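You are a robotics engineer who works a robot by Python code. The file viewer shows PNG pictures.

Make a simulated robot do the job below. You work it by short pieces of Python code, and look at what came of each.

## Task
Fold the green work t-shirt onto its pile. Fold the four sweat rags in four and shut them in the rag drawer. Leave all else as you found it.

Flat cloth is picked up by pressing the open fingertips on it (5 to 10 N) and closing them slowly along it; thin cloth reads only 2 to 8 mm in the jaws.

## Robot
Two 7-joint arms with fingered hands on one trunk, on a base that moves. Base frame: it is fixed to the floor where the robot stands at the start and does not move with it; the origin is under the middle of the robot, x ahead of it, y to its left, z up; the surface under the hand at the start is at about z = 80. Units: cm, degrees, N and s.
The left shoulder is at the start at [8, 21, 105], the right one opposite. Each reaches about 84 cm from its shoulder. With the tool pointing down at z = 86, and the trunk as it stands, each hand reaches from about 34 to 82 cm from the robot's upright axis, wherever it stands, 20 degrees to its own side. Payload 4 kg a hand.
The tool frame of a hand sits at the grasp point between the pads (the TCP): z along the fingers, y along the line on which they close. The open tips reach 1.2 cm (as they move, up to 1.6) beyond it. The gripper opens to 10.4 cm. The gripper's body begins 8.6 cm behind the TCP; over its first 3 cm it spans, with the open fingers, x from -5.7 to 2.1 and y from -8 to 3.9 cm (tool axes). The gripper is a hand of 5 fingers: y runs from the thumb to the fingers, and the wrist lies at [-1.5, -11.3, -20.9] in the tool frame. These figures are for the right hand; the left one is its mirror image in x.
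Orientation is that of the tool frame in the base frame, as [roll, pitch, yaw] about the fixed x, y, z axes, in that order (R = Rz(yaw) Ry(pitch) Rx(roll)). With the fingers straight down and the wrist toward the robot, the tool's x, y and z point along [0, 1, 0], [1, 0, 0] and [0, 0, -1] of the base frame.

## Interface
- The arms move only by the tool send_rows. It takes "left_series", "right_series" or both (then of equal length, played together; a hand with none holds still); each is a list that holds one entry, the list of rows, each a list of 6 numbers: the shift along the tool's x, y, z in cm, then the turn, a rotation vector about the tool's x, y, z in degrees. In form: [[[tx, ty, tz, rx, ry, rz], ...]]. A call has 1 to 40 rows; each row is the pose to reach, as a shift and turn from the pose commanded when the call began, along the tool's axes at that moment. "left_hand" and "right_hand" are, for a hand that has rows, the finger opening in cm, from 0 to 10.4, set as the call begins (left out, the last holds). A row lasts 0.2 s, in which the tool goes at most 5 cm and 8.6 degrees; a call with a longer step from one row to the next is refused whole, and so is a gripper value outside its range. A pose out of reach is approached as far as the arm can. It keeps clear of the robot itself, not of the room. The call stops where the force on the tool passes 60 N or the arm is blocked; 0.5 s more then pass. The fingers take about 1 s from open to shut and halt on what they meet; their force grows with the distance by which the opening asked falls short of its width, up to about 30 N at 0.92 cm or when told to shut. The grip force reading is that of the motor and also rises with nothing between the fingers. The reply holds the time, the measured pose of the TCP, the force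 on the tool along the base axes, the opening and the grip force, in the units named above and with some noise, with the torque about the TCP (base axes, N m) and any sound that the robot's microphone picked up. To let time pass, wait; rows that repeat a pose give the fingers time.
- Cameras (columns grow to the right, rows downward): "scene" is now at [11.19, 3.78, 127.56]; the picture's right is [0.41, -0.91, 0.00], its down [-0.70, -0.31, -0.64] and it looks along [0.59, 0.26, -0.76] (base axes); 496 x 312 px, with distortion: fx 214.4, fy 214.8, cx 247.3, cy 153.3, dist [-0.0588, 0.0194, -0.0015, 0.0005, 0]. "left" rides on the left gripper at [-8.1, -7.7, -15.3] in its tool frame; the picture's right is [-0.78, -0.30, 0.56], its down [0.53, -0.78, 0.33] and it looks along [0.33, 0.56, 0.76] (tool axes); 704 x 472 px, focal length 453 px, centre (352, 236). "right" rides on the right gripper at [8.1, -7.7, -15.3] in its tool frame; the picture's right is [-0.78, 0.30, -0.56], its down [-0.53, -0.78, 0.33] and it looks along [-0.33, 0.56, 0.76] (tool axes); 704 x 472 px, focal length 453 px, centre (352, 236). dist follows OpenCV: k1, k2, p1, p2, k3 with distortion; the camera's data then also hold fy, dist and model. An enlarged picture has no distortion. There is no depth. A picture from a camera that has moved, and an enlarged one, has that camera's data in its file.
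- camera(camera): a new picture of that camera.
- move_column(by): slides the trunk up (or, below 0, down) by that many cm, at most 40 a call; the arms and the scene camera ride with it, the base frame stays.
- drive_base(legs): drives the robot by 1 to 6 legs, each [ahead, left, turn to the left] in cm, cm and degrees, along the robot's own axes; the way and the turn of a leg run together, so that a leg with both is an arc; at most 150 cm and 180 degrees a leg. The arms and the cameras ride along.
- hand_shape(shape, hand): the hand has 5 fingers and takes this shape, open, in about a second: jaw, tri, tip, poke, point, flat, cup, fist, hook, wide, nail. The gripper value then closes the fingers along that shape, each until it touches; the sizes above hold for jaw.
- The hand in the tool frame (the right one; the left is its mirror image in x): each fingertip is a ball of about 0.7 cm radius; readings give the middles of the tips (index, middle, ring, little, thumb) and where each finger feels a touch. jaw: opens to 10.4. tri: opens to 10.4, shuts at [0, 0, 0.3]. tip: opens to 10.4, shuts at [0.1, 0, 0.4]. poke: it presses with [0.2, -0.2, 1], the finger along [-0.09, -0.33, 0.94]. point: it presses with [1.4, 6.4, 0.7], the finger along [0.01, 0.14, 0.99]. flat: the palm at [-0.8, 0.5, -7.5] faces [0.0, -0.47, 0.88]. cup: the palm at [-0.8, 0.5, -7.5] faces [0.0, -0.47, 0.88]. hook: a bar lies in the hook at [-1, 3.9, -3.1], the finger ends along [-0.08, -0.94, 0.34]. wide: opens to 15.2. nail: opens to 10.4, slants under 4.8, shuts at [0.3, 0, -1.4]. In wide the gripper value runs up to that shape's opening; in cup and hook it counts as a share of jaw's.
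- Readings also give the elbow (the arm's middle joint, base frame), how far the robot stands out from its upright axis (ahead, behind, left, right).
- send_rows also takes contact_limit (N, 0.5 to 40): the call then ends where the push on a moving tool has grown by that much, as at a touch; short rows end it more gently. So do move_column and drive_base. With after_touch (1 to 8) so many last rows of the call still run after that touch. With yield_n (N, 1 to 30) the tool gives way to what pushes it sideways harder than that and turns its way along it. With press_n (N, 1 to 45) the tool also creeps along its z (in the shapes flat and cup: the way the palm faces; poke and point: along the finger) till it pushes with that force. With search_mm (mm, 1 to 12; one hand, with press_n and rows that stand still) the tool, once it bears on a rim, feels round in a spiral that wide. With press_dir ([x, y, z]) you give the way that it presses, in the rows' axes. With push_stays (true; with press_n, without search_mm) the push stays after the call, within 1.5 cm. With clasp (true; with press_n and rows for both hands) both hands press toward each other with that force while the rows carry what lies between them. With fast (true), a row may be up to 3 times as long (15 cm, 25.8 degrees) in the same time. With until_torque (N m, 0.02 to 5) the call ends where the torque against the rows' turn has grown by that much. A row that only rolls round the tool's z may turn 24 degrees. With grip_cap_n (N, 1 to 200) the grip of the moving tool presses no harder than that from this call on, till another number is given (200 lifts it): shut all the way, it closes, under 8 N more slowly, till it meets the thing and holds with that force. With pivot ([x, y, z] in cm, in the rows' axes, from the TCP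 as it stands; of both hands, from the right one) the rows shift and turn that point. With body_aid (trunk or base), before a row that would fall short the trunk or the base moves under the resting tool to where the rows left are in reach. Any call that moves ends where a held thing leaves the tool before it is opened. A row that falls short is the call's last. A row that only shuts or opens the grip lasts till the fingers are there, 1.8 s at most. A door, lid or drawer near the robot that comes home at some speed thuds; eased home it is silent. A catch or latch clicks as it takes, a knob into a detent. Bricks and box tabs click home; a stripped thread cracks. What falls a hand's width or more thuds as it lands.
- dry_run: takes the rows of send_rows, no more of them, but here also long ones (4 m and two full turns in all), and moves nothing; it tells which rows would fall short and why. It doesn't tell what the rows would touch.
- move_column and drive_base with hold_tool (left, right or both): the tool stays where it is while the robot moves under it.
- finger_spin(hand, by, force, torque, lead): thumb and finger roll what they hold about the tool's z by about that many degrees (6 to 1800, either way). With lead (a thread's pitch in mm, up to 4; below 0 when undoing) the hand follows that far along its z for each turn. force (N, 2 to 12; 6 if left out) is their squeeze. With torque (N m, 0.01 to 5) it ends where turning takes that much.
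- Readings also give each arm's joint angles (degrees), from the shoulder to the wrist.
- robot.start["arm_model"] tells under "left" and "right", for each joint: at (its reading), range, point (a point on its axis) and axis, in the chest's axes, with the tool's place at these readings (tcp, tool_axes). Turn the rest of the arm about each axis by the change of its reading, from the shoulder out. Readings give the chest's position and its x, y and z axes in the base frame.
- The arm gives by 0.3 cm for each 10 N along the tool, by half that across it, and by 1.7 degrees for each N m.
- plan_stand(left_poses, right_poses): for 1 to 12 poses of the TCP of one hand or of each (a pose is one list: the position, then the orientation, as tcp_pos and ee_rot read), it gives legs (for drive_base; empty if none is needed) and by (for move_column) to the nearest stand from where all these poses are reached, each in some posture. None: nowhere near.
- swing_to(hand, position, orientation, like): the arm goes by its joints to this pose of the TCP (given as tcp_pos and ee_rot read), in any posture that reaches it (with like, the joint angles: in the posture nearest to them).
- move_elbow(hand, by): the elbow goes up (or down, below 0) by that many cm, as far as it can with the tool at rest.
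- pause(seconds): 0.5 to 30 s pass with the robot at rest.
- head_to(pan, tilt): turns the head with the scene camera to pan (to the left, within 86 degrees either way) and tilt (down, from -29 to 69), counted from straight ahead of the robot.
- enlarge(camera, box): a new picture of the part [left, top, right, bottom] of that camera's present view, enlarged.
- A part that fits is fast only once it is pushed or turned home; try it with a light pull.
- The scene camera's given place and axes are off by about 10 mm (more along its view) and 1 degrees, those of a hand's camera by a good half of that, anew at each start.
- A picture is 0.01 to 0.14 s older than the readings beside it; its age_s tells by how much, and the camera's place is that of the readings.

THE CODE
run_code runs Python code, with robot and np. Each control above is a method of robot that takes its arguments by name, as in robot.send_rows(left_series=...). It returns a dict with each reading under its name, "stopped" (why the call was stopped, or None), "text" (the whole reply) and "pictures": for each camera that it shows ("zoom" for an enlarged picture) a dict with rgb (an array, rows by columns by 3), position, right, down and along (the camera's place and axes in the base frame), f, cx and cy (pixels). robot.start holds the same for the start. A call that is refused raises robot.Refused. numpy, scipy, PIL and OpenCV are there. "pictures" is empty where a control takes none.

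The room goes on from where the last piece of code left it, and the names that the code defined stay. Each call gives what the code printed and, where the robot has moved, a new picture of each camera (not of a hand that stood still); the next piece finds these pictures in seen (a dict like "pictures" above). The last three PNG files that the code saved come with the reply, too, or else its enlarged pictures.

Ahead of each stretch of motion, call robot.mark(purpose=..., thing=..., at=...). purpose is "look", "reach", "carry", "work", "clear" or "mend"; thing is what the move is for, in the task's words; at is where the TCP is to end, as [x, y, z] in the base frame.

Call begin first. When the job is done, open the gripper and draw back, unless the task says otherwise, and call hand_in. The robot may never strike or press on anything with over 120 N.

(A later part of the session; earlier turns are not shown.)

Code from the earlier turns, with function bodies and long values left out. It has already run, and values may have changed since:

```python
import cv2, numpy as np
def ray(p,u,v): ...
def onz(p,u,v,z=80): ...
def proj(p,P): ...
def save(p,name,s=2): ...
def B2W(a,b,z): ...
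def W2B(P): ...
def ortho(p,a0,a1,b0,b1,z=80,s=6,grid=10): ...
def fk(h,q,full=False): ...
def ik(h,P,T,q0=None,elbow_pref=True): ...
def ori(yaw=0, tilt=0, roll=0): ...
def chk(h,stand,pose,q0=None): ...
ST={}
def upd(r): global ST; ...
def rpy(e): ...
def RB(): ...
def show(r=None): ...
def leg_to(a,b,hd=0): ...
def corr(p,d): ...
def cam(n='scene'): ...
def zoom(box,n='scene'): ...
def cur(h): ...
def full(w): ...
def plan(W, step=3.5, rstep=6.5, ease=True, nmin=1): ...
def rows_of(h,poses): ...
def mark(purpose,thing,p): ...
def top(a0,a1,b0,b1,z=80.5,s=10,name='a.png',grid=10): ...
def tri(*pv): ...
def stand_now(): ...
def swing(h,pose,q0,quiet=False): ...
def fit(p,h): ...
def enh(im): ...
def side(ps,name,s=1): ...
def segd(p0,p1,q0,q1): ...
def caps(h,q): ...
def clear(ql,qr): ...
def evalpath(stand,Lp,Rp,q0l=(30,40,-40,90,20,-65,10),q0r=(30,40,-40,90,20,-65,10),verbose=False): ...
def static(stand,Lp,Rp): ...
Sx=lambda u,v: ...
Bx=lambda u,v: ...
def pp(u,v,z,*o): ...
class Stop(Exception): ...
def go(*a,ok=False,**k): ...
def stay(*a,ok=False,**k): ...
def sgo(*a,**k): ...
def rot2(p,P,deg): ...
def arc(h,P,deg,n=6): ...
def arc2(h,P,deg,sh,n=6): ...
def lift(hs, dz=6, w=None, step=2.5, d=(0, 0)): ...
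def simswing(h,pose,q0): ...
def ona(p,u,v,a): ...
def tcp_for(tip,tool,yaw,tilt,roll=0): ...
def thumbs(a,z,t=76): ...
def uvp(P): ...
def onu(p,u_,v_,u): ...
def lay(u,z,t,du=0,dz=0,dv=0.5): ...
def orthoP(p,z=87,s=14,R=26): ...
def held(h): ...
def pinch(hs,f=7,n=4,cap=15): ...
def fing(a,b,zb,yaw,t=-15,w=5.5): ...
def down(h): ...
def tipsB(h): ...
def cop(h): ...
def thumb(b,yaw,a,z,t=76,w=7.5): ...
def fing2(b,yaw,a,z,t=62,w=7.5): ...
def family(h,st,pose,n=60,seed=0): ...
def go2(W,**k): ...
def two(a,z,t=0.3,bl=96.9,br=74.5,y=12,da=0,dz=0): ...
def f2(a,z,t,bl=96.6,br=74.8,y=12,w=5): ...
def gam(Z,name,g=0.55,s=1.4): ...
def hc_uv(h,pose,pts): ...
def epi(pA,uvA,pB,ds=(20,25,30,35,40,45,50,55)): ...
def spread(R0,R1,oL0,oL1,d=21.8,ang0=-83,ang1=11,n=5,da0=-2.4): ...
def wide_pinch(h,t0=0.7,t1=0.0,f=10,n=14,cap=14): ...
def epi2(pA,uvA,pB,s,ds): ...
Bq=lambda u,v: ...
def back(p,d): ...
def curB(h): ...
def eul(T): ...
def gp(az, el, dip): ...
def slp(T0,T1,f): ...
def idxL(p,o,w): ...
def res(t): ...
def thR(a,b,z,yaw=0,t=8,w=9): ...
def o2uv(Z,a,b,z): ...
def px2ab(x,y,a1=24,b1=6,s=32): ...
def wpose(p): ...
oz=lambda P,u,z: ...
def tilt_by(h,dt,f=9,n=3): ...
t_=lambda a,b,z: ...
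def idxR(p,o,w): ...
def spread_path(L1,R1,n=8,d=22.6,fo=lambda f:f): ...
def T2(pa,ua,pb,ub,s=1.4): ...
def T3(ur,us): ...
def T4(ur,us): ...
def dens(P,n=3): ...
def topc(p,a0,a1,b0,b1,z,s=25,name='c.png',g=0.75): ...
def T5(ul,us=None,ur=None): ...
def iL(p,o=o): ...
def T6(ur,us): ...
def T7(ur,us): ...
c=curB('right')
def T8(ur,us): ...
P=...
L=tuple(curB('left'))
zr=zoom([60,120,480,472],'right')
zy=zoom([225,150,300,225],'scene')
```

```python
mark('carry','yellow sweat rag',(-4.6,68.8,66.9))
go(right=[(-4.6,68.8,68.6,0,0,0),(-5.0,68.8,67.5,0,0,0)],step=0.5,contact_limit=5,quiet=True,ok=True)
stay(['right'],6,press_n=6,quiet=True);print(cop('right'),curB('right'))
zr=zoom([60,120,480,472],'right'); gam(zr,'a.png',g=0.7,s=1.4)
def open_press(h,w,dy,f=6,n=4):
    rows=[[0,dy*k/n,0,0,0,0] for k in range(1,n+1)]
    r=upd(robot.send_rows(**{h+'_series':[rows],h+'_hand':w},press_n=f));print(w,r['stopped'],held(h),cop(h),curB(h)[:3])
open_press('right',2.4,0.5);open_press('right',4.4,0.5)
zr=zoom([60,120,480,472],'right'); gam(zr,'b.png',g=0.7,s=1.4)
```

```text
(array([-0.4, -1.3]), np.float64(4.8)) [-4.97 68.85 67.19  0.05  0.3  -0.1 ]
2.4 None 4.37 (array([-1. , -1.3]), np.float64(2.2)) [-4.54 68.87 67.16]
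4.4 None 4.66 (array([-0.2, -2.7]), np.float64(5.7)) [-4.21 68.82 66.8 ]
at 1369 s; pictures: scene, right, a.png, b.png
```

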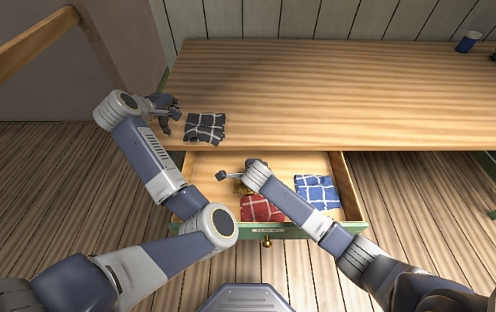

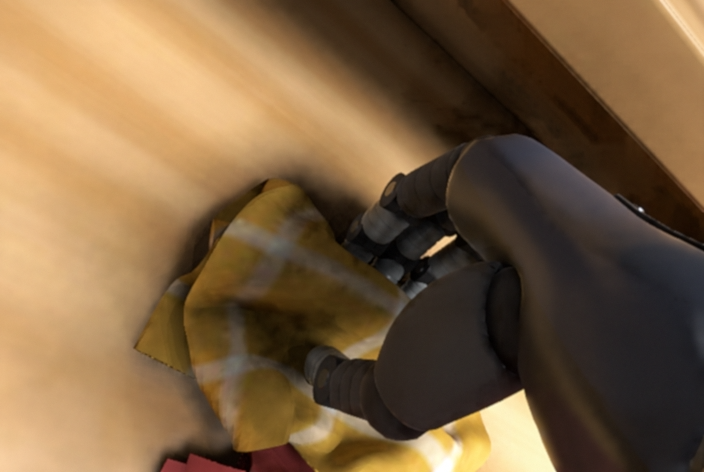

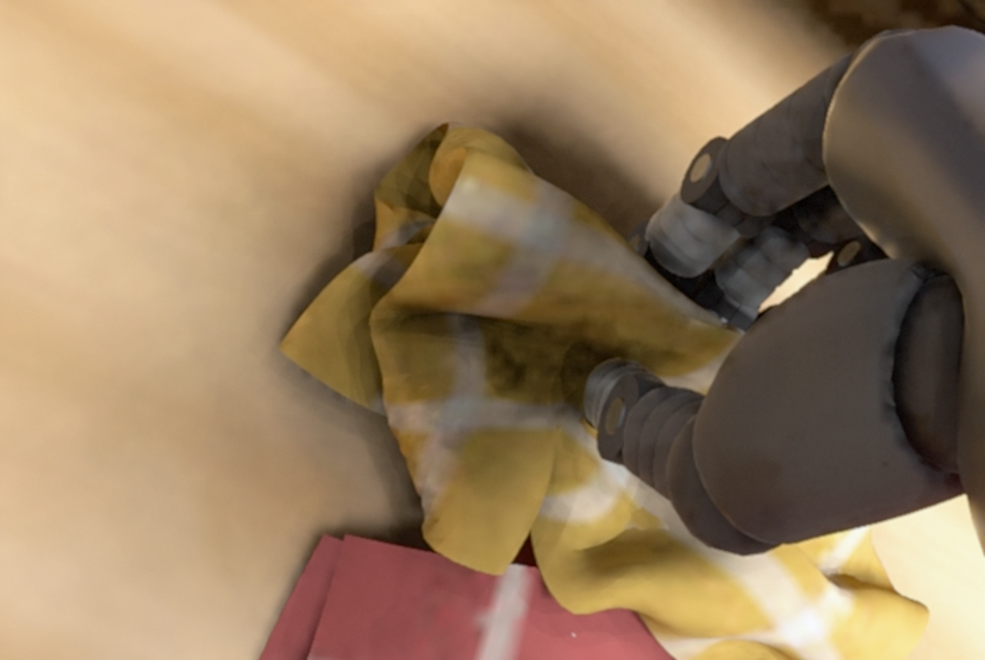

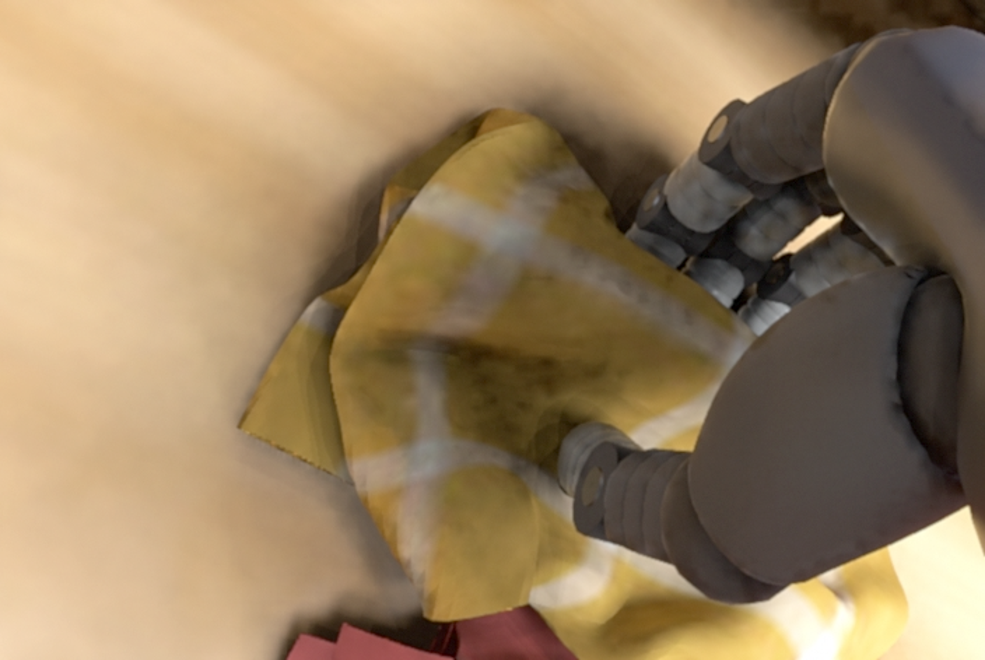

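```python
print(tipsB('right'),ST['right_gripper_width'])
pr=cam('right');topc(pr,-14,8,58,80,66.0,name='b.png',g=0.6,s=32)
zr=zoom([180,140,440,330],'right'); gam(zr,'a.png',g=0.5,s=1.5)
zy=zoom([225,150,300,215],'scene'); gam(zy,'c.png',g=0.7,s=2.0)
```

```text
[[-1.7 69.4 66.5]
 [-1.7 67.7 66.5]
 [-1.9 66.1 66.8]
 [-1.7 64.5 68. ]
 [-6.4 68.9 66.6]] 3.76
at 1369 s; pictures: b.png, a.png, c.png
```

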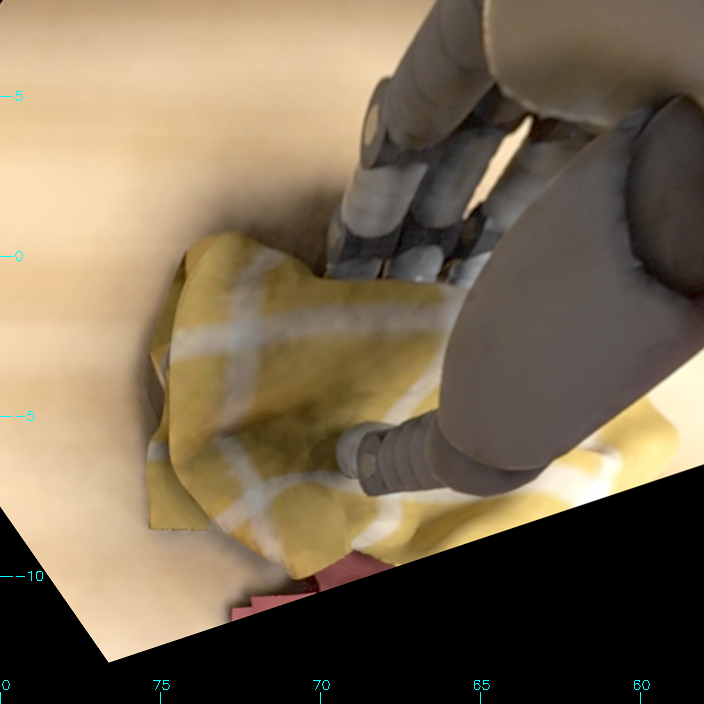

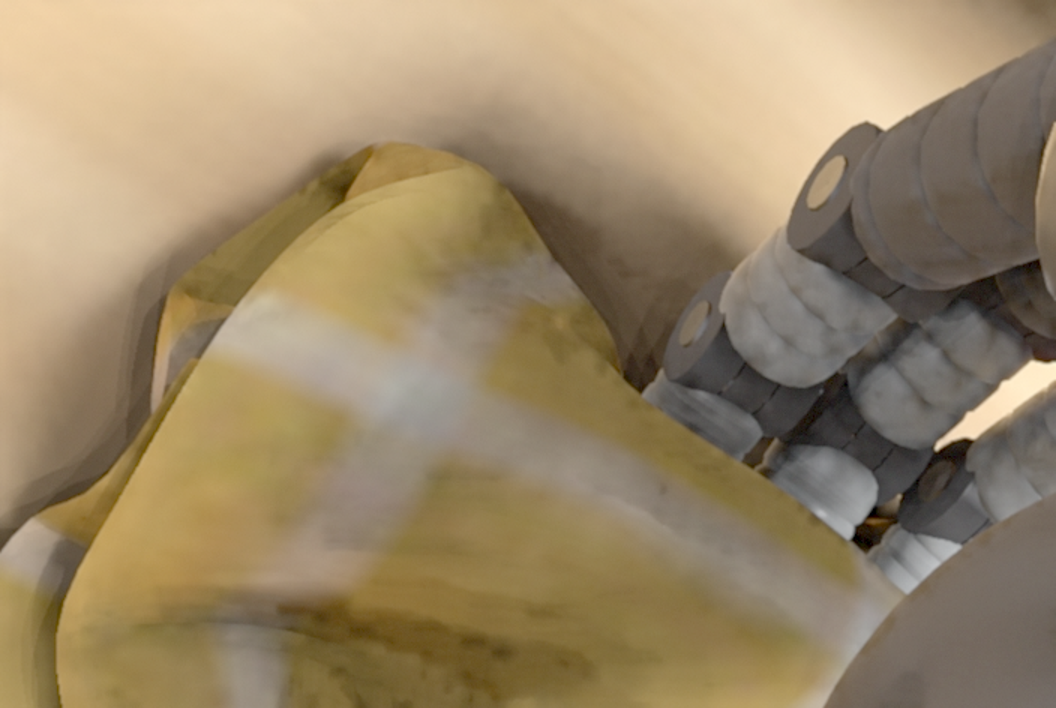

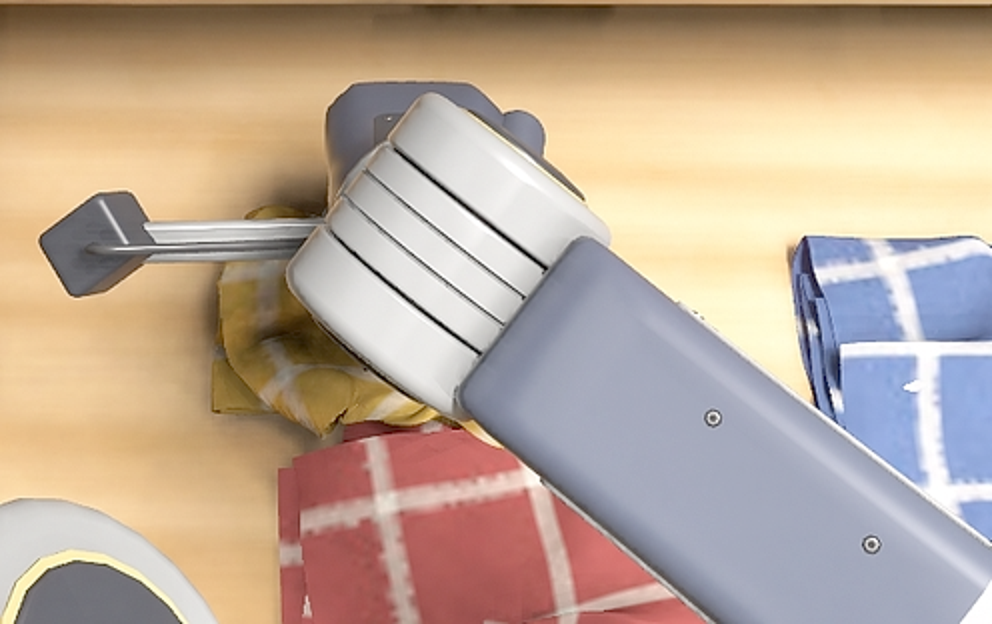

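```python
tilt_by('right',-0.6,f=6,n=2);print(cop('right'))
open_press('right',6.0,0.4);open_press('right',7.2,0.0)
print(tipsB('right'))
pr=cam('right');topc(pr,-14,8,58,80,66.0,name='b.png',g=0.6,s=32)
zr=zoom([130,100,460,440],'right'); gam(zr,'a.png',g=0.5,s=1.5)
```

```text
(array([-0. , -1.7]), np.float64(6.7))
6.0 None 7.69 (array([-0.3, -1.3]), np.float64(4.5)) [-3.63 68.79 66.72]
7.2 None 8.93 (array([-0.9,  1.7]), np.float64(7.6)) [-3.59 68.8  66.65]
[[ 0.8 69.4 66.2]
 [ 0.6 67.7 66.2]
 [ 0.5 66.1 66.6]
 [ 0.6 64.5 67.9]
 [-8.2 68.8 66.4]]
at 1374 s; pictures: scene, right, b.png, a.png
```

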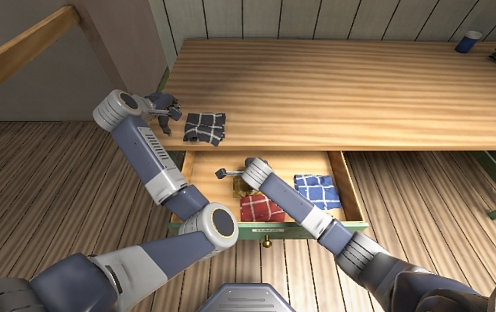

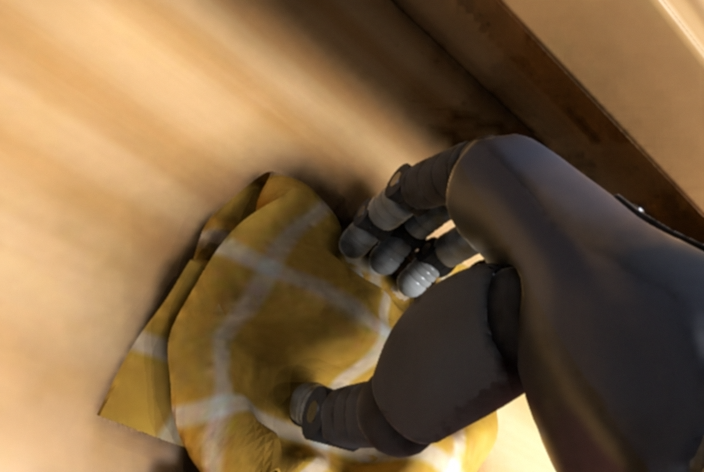

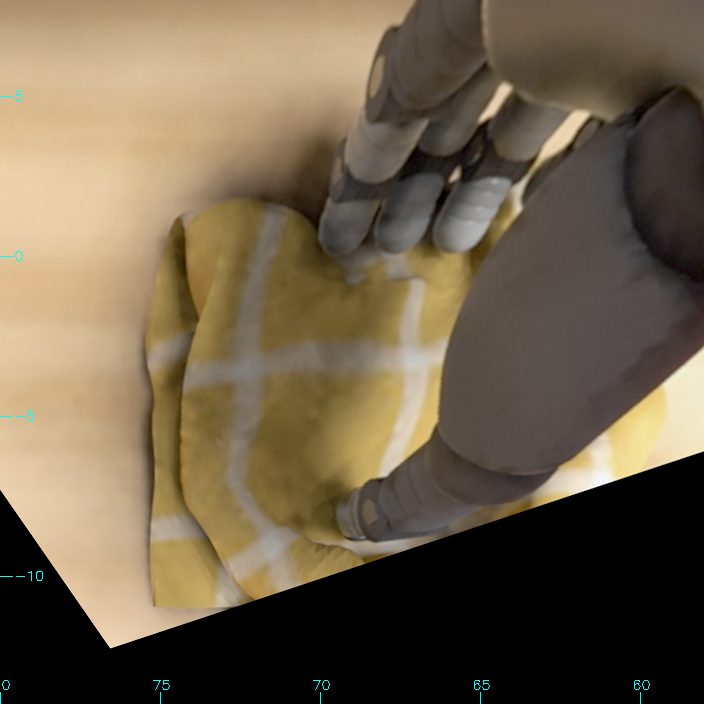

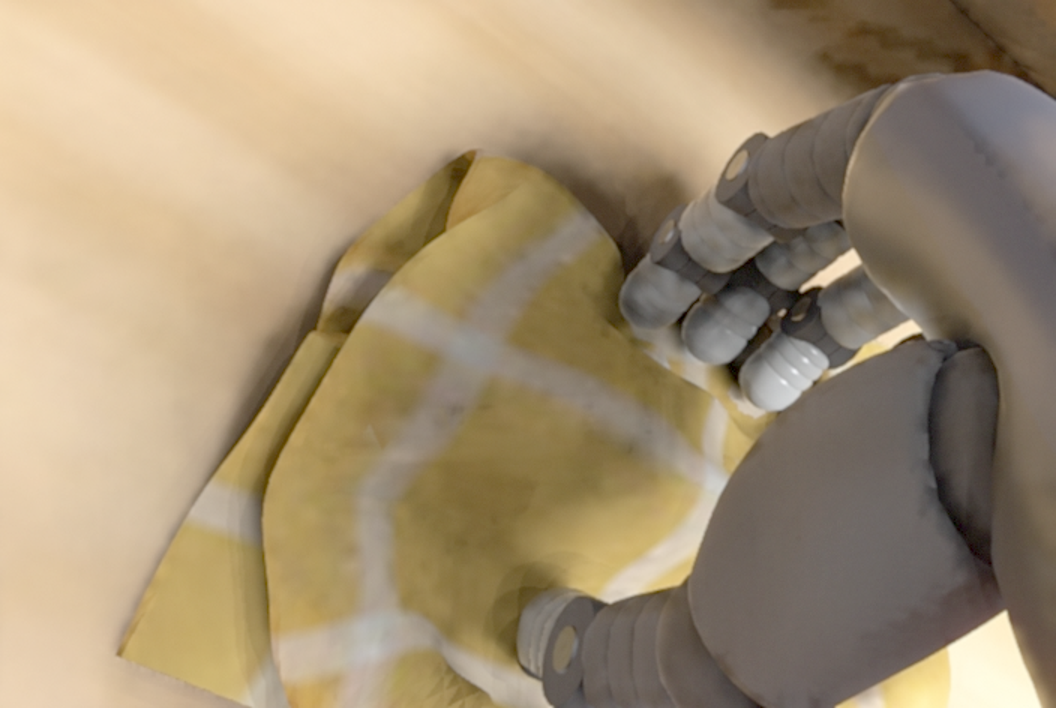

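```python
mark('clear','yellow sweat rag',(-12,52,86))
lift(['right'],dz=3.0,step=1.0)
go(right=[(-7.5,67.5,72.5,0,2,0),(-10,62,78,0,6,0),(-11,52,86,0,10,0)],rh=3,step=2.0,ok=True,quiet=True)
pr=cam('right');topc(pr,-24,8,54,82,66.2,name='b.png',g=0.6,s=26)
zy=zoom([225,155,300,225],'scene'); gam(zy,'c.png',g=0.75,s=2.2)
```

```text
at 1379 s; pictures: scene, right, b.png, c.png
```

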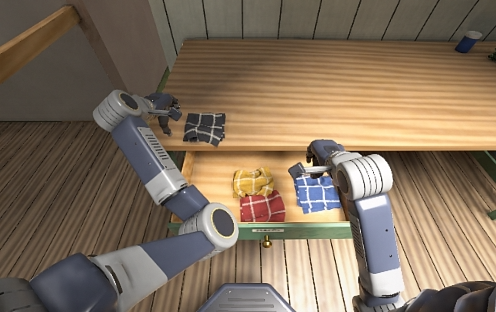

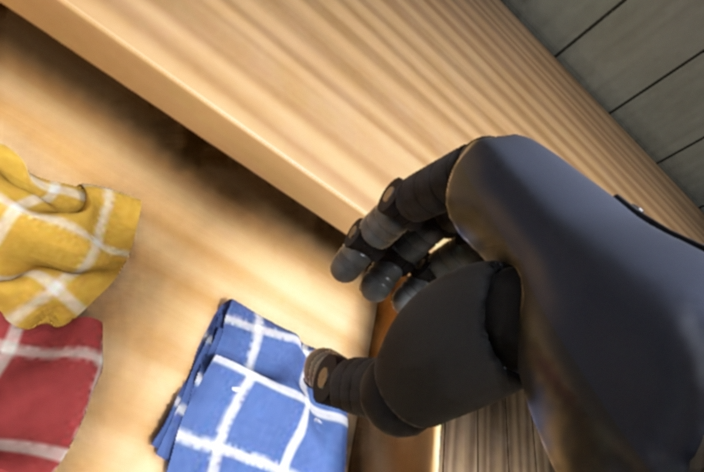

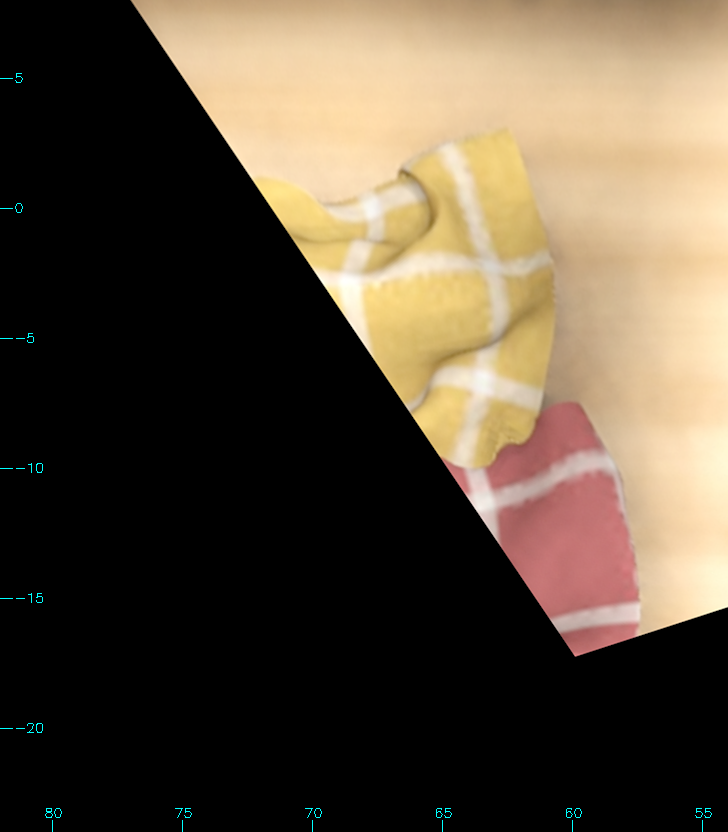

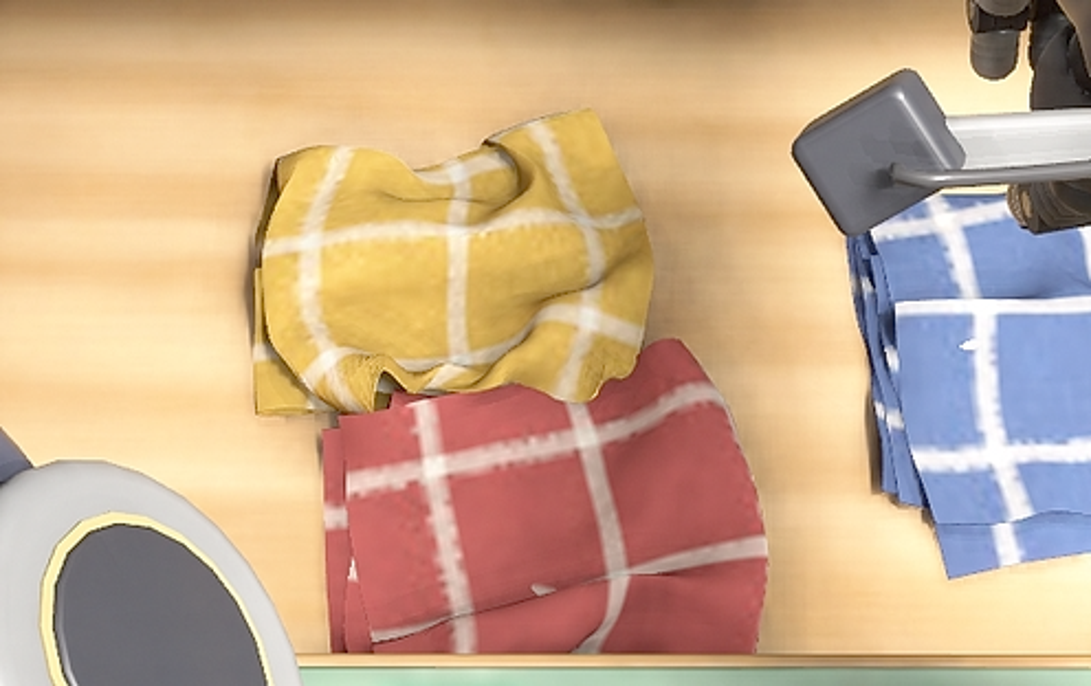

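```python
zy=zoom([230,163,278,200],'scene'); gam(zy,'c.png',g=1.0,s=2.2)
zr=zoom([0,130,200,340],'right'); gam(zr,'a.png',g=1.0,s=1.6)
topc(zy,-14,6,58,78,66.3,name='b.png',g=1.0,s=36)
```

```text
at 1379 s; pictures: c.png, a.png, b.png
```

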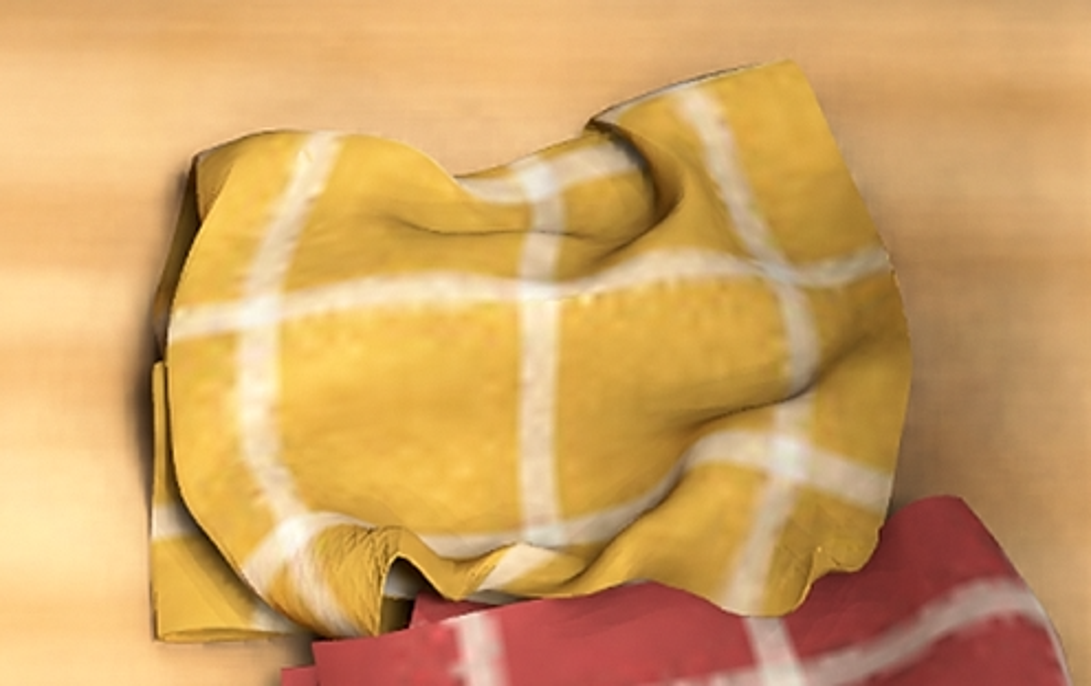

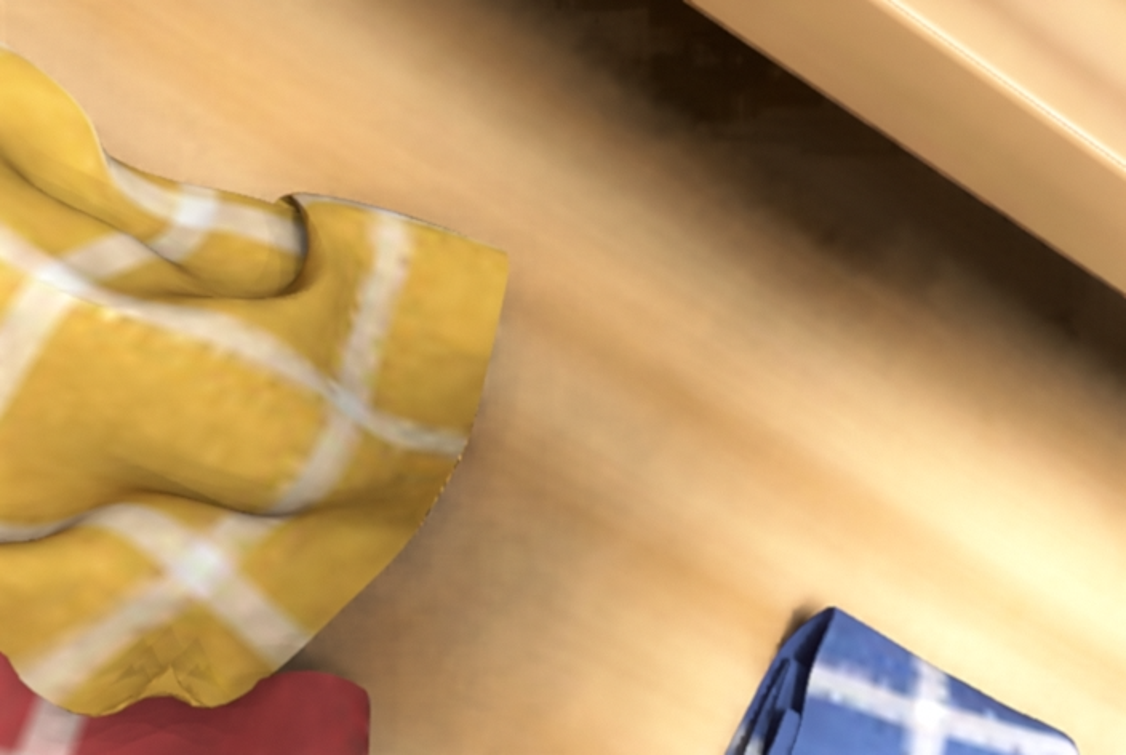

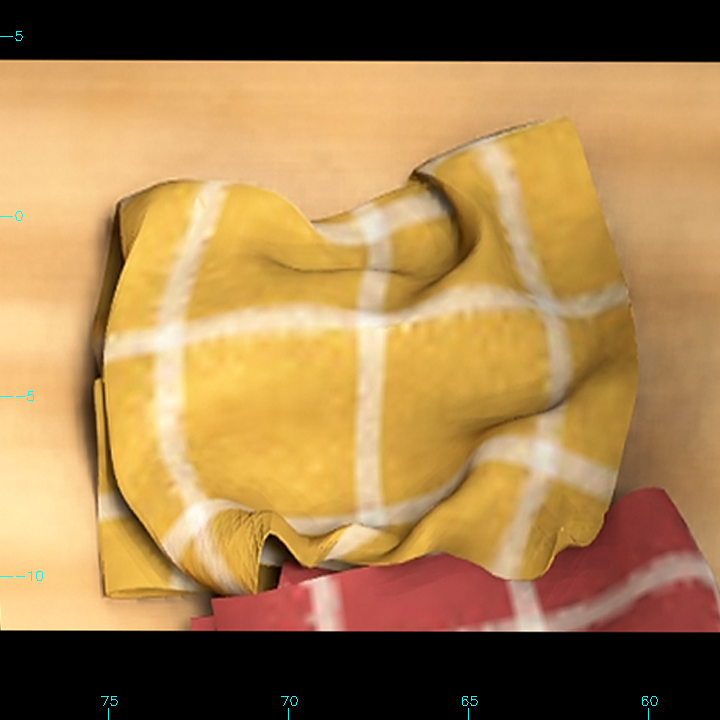

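```python
mark('mend','yellow sweat rag',(-4.5,68.3,66.8))
sgo(right=[(-10,61,79,3,4,0),(-7.8,67,72.5,6,0,0),(-4.8,68.2,69.2,7,0,0)],rh=6.5,step=2.0,quiet=True)
go(right=[(-4.55,68.2,67.4,7,-0.2,0)],step=0.7,contact_limit=5,quiet=True,ok=True)
stay(['right'],7,press_n=8,quiet=True);print(cop('right'),tipsB('right'))
zr=zoom([130,100,460,440],'right'); gam(zr,'a.png',g=0.55,s=1.3)
```

```text
(array([ 0.3, -3.2]), np.float64(7.8)) [[-0.4 69.5 66.3]
 [-0.2 67.8 66.4]
 [-0.  66.1 66.8]
 [ 0.4 64.6 68. ]
 [-8.5 67.8 66.5]]
at 1386 s; pictures: scene, right, a.png
```

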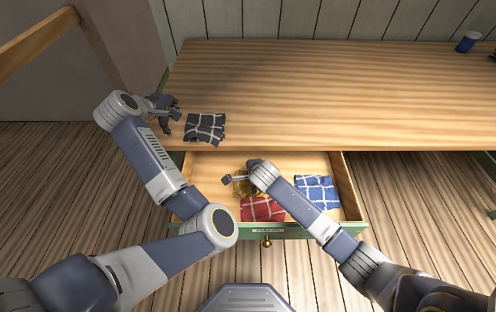

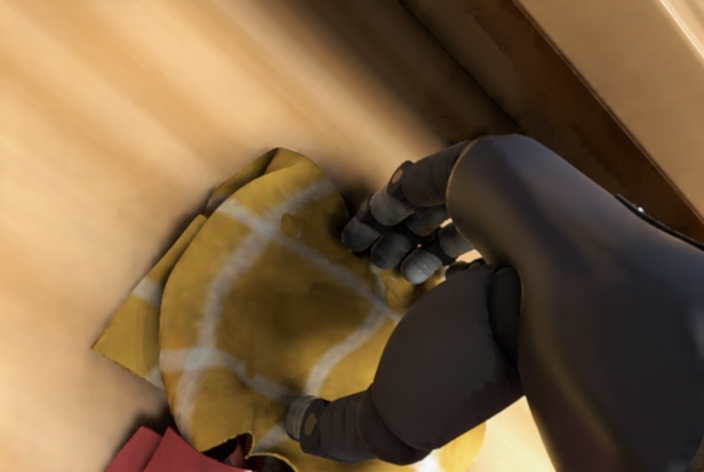

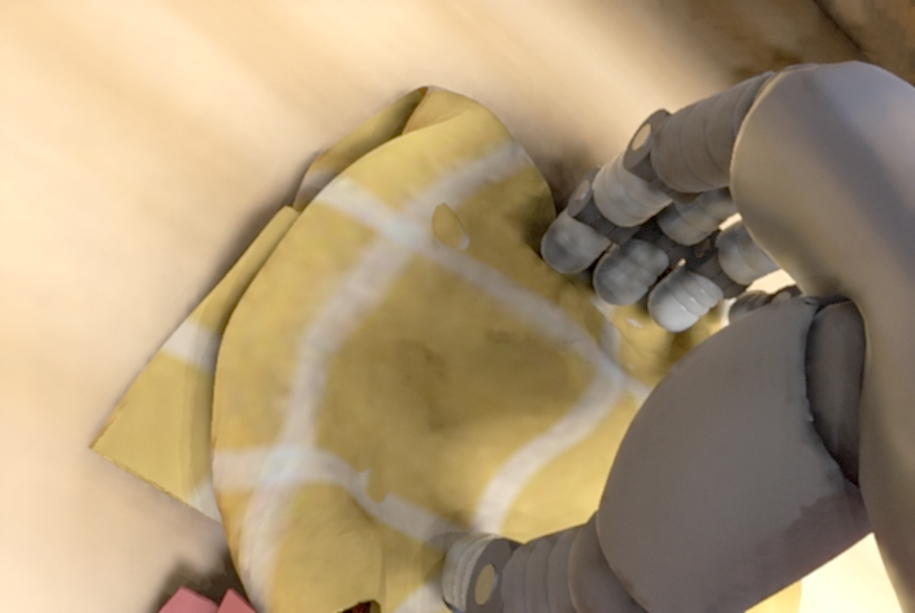

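```python
tilt_by('right',-0.9,f=8,n=3);print(cop('right'),tipsB('right')[[0,1,4]])
open_press('right',8.0,0.6,f=8,n=4);open_press('right',9.4,0.5,f=8,n=4)
print(tipsB('right'))
zr=zoom([130,100,460,440],'right'); gam(zr,'a.png',g=0.55,s=1.3)
pr=cam('right');topc(pr,-14,8,58,80,66.0,name='b.png',g=0.6,s=32)
```

```text
(array([-0.5, -1.8]), np.float64(7.1)) [[-0.3 69.2 66.2]
 [-0.3 67.6 66.3]
 [-8.2 67.6 66.5]]
8.0 None 8.6 (array([-0.5, -3.2]), np.float64(8.3)) [-3.81 68.37 66.77]
9.4 None 10.88 (array([-0.5,  1.3]), np.float64(8.1)) [-3.25 68.4  66.63]
[[ 1.9 69.6 66.1]
 [ 2.2 68.  66.3]
 [ 2.1 66.3 66.6]
 [ 2.4 64.7 68.2]
 [-8.8 67.8 66.4]]
at 1390 s; pictures: scene, right, a.png, b.png
```

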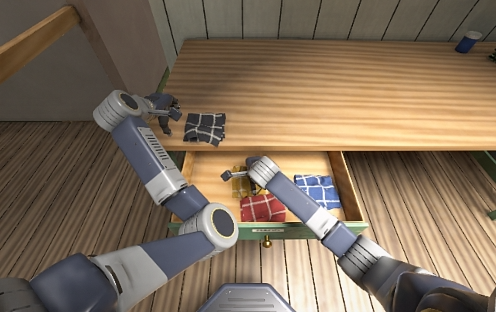

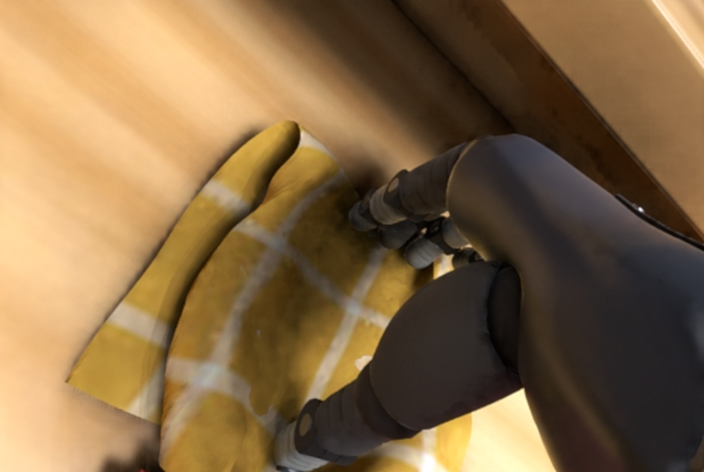

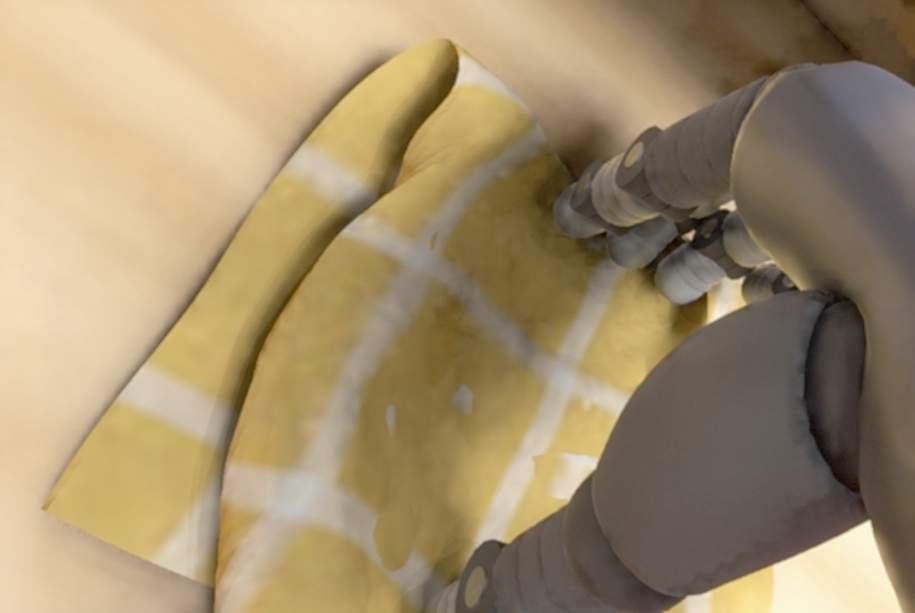

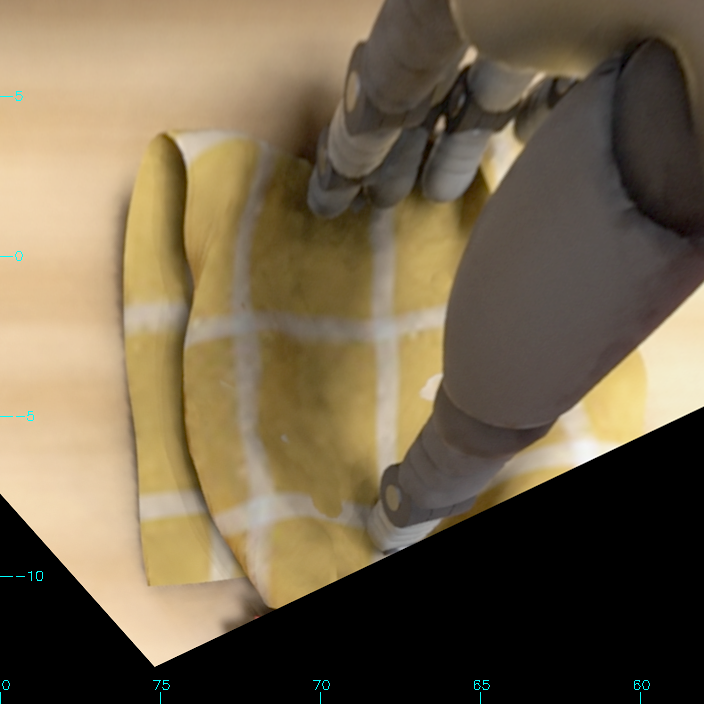

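```python
mark('mend','yellow sweat rag',(-8,66,71))
lift(['right'],dz=2.6,step=1.0)
go(right=[(-8,66.5,71,4,-4,0)],rh=6,step=1.5,quiet=True,ok=True)
zy=zoom([222,160,282,205],'scene'); gam(zy,'c.png',g=0.8,s=2.2)
pr=cam('right');topc(pr,-16,8,58,80,66.2,name='b.png',g=0.6,s=30)
```

```text
t 1391.3 stop stopped in row 4 (right hand): the held thing left the tool; the commanded pose is now the measured one | base [-57.21  70.7 ] hd -0.1 chest z 112.15
  left [ 3.85 93.15 89.33] F [ 0.53 -0.61 -0.3 ] w 6.91 g 0.1 q [-33.  50.  60.  96. -13. -78. -41.] el [-31.  78.  92.]
  right [-3.38 68.42 67.73] F [ 0.16 -0.16 -0.2 ] w 9.22 g 0.0 q [ 13.  29. -58.  77.   2. -64.  41.] el [-36.  44.  86.]
  >> right joints allow a turn about the tool's z of: [100.0, -120.0]
  >> stopped in row 4 (right hand): the held thing left the tool; the commanded pose is now the measured one
at 1394 s; pictures: scene, right, c.png, b.png
```

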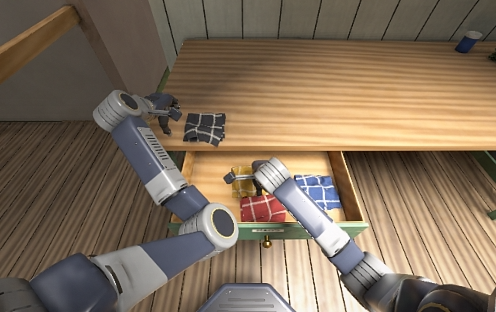

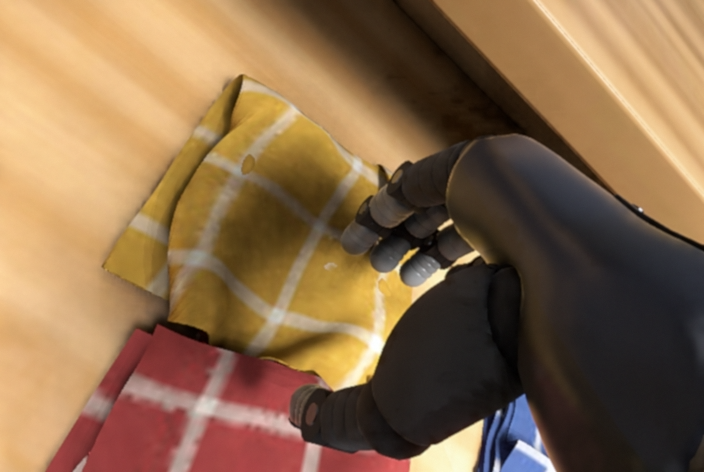

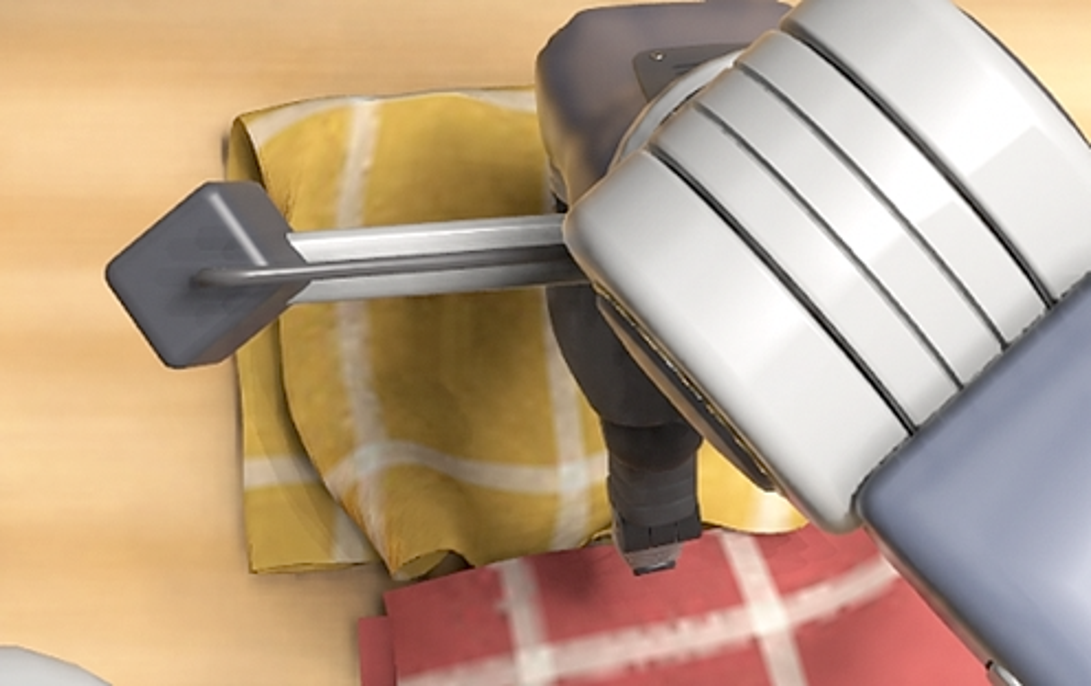

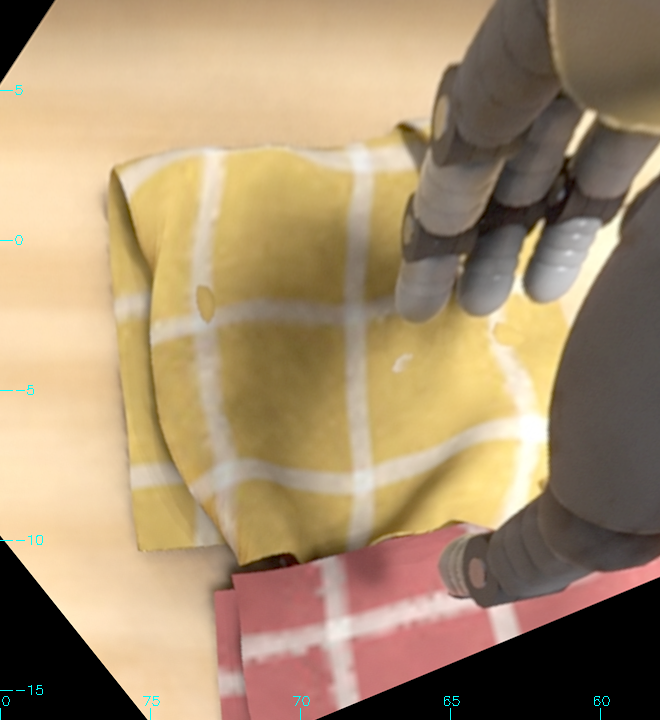

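```python
mark('reach','black sweat rag',(9.7,84.9,81.3))
sgo(right=[(-10,62,78,3,4,0),(-12,50,88,4,14,0),(-12,44,92,5,20,0)],left=[(6,89.5,88,-3,7,0),(9,85.8,86,-1,2,0),(9.7,84.9,84,0,0,0)],lh=6.8,step=2.5,quiet=True)
pl=cam('left');topc(pl,-3,22,73,99,80.6,name='a.png',g=0.6);print(tipsB('left'))
zy=zoom([222,155,300,228],'scene'); gam(zy,'c.png',g=0.8,s=2.2)
```

```text
[[13.8 84.2 83.6]
 [13.7 85.9 83.6]
 [13.9 87.7 83.9]
 [14.1 89.  85.2]
 [ 5.5 84.9 83.7]]
at 1398 s; pictures: scene, right, left, a.png, c.png
```

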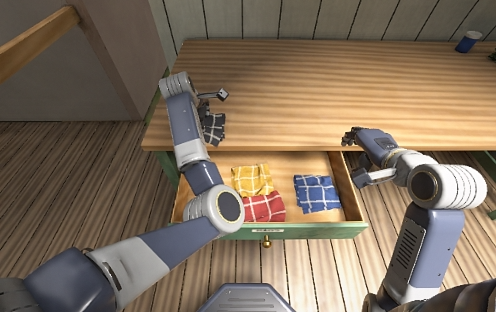

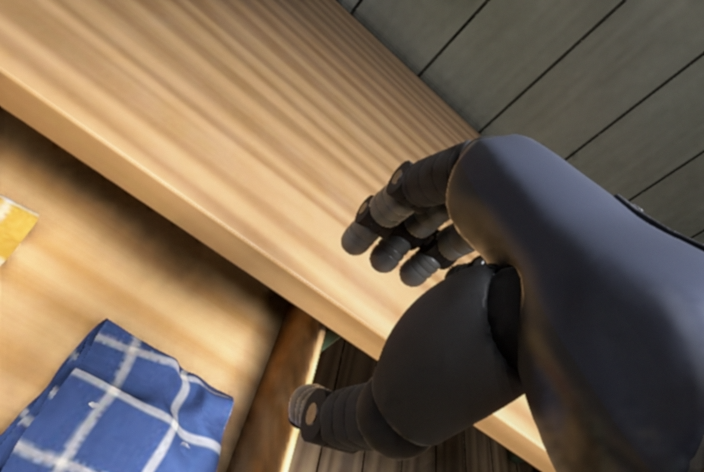

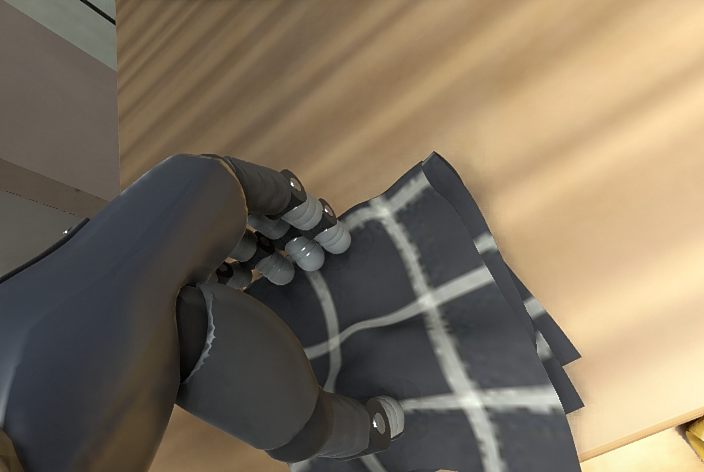

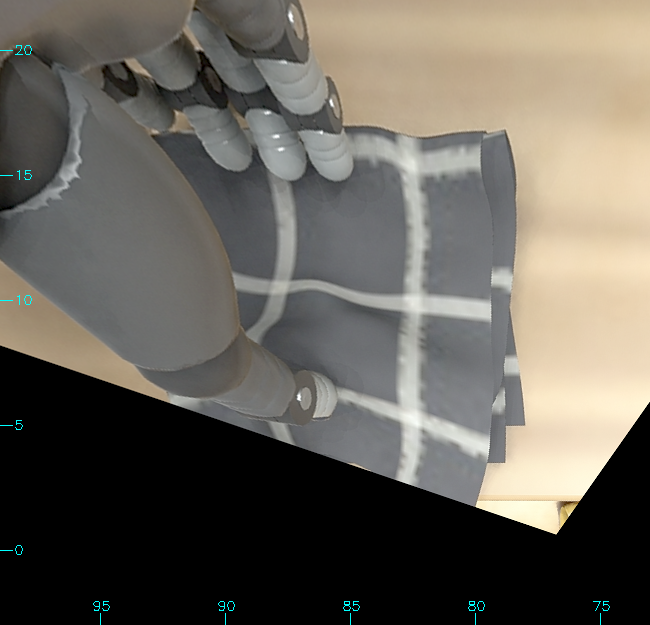

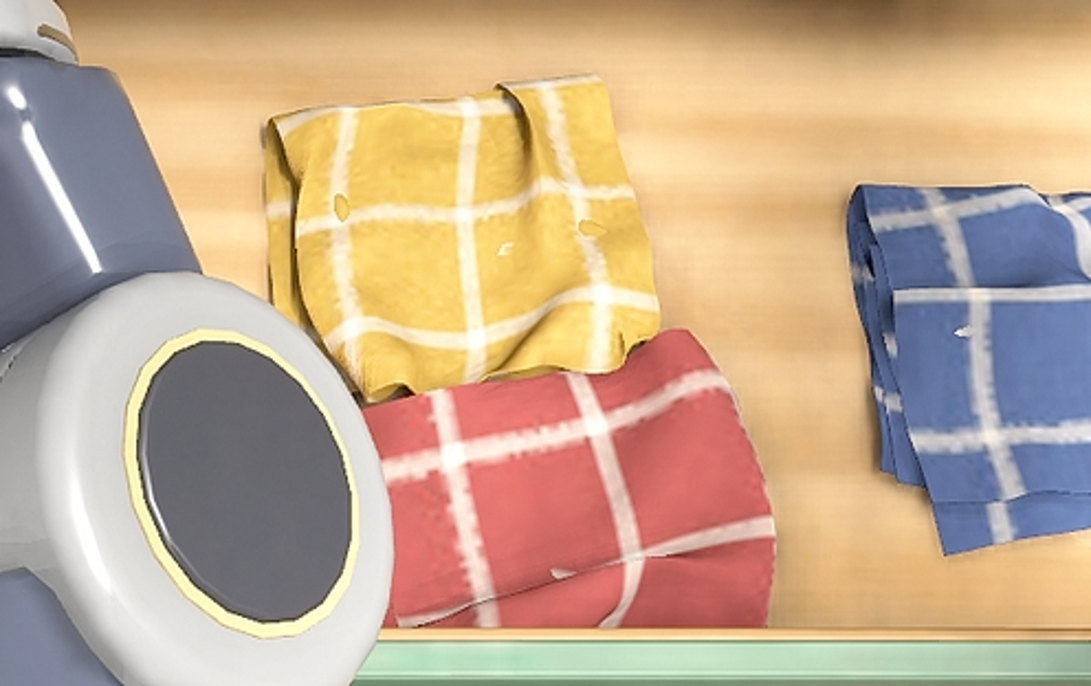

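```python
go(left=[(9.7,84.9,81.9,0,0,0)],step=1.0,quiet=True)
stay(['left'],8,press_n=9,quiet=True)
print(cop('left'),tipsB('left'))
for i in range(2):
    y=cop('left')[0][1]
    if abs(y)>1.3: tilt_by('left',float(np.clip(0.3*y,-1.1,1.1)),f=9,n=3);print(cop('left'),tipsB('left')[[0,1,4]])
```

```text
(array([ 0.3, -1.6]), np.float64(10.1)) [[13.9 84.4 80.6]
 [13.8 86.  80.7]
 [13.9 87.8 81. ]
 [14.  89.2 82.2]
 [ 5.5 84.9 80.7]]
(array([-0.3,  0.5]), np.float64(8.1)) [[13.3 84.4 80.7]
 [13.3 86.1 80.8]
 [ 6.  84.9 80.8]]
at 1403 s; pictures: scene, left
```

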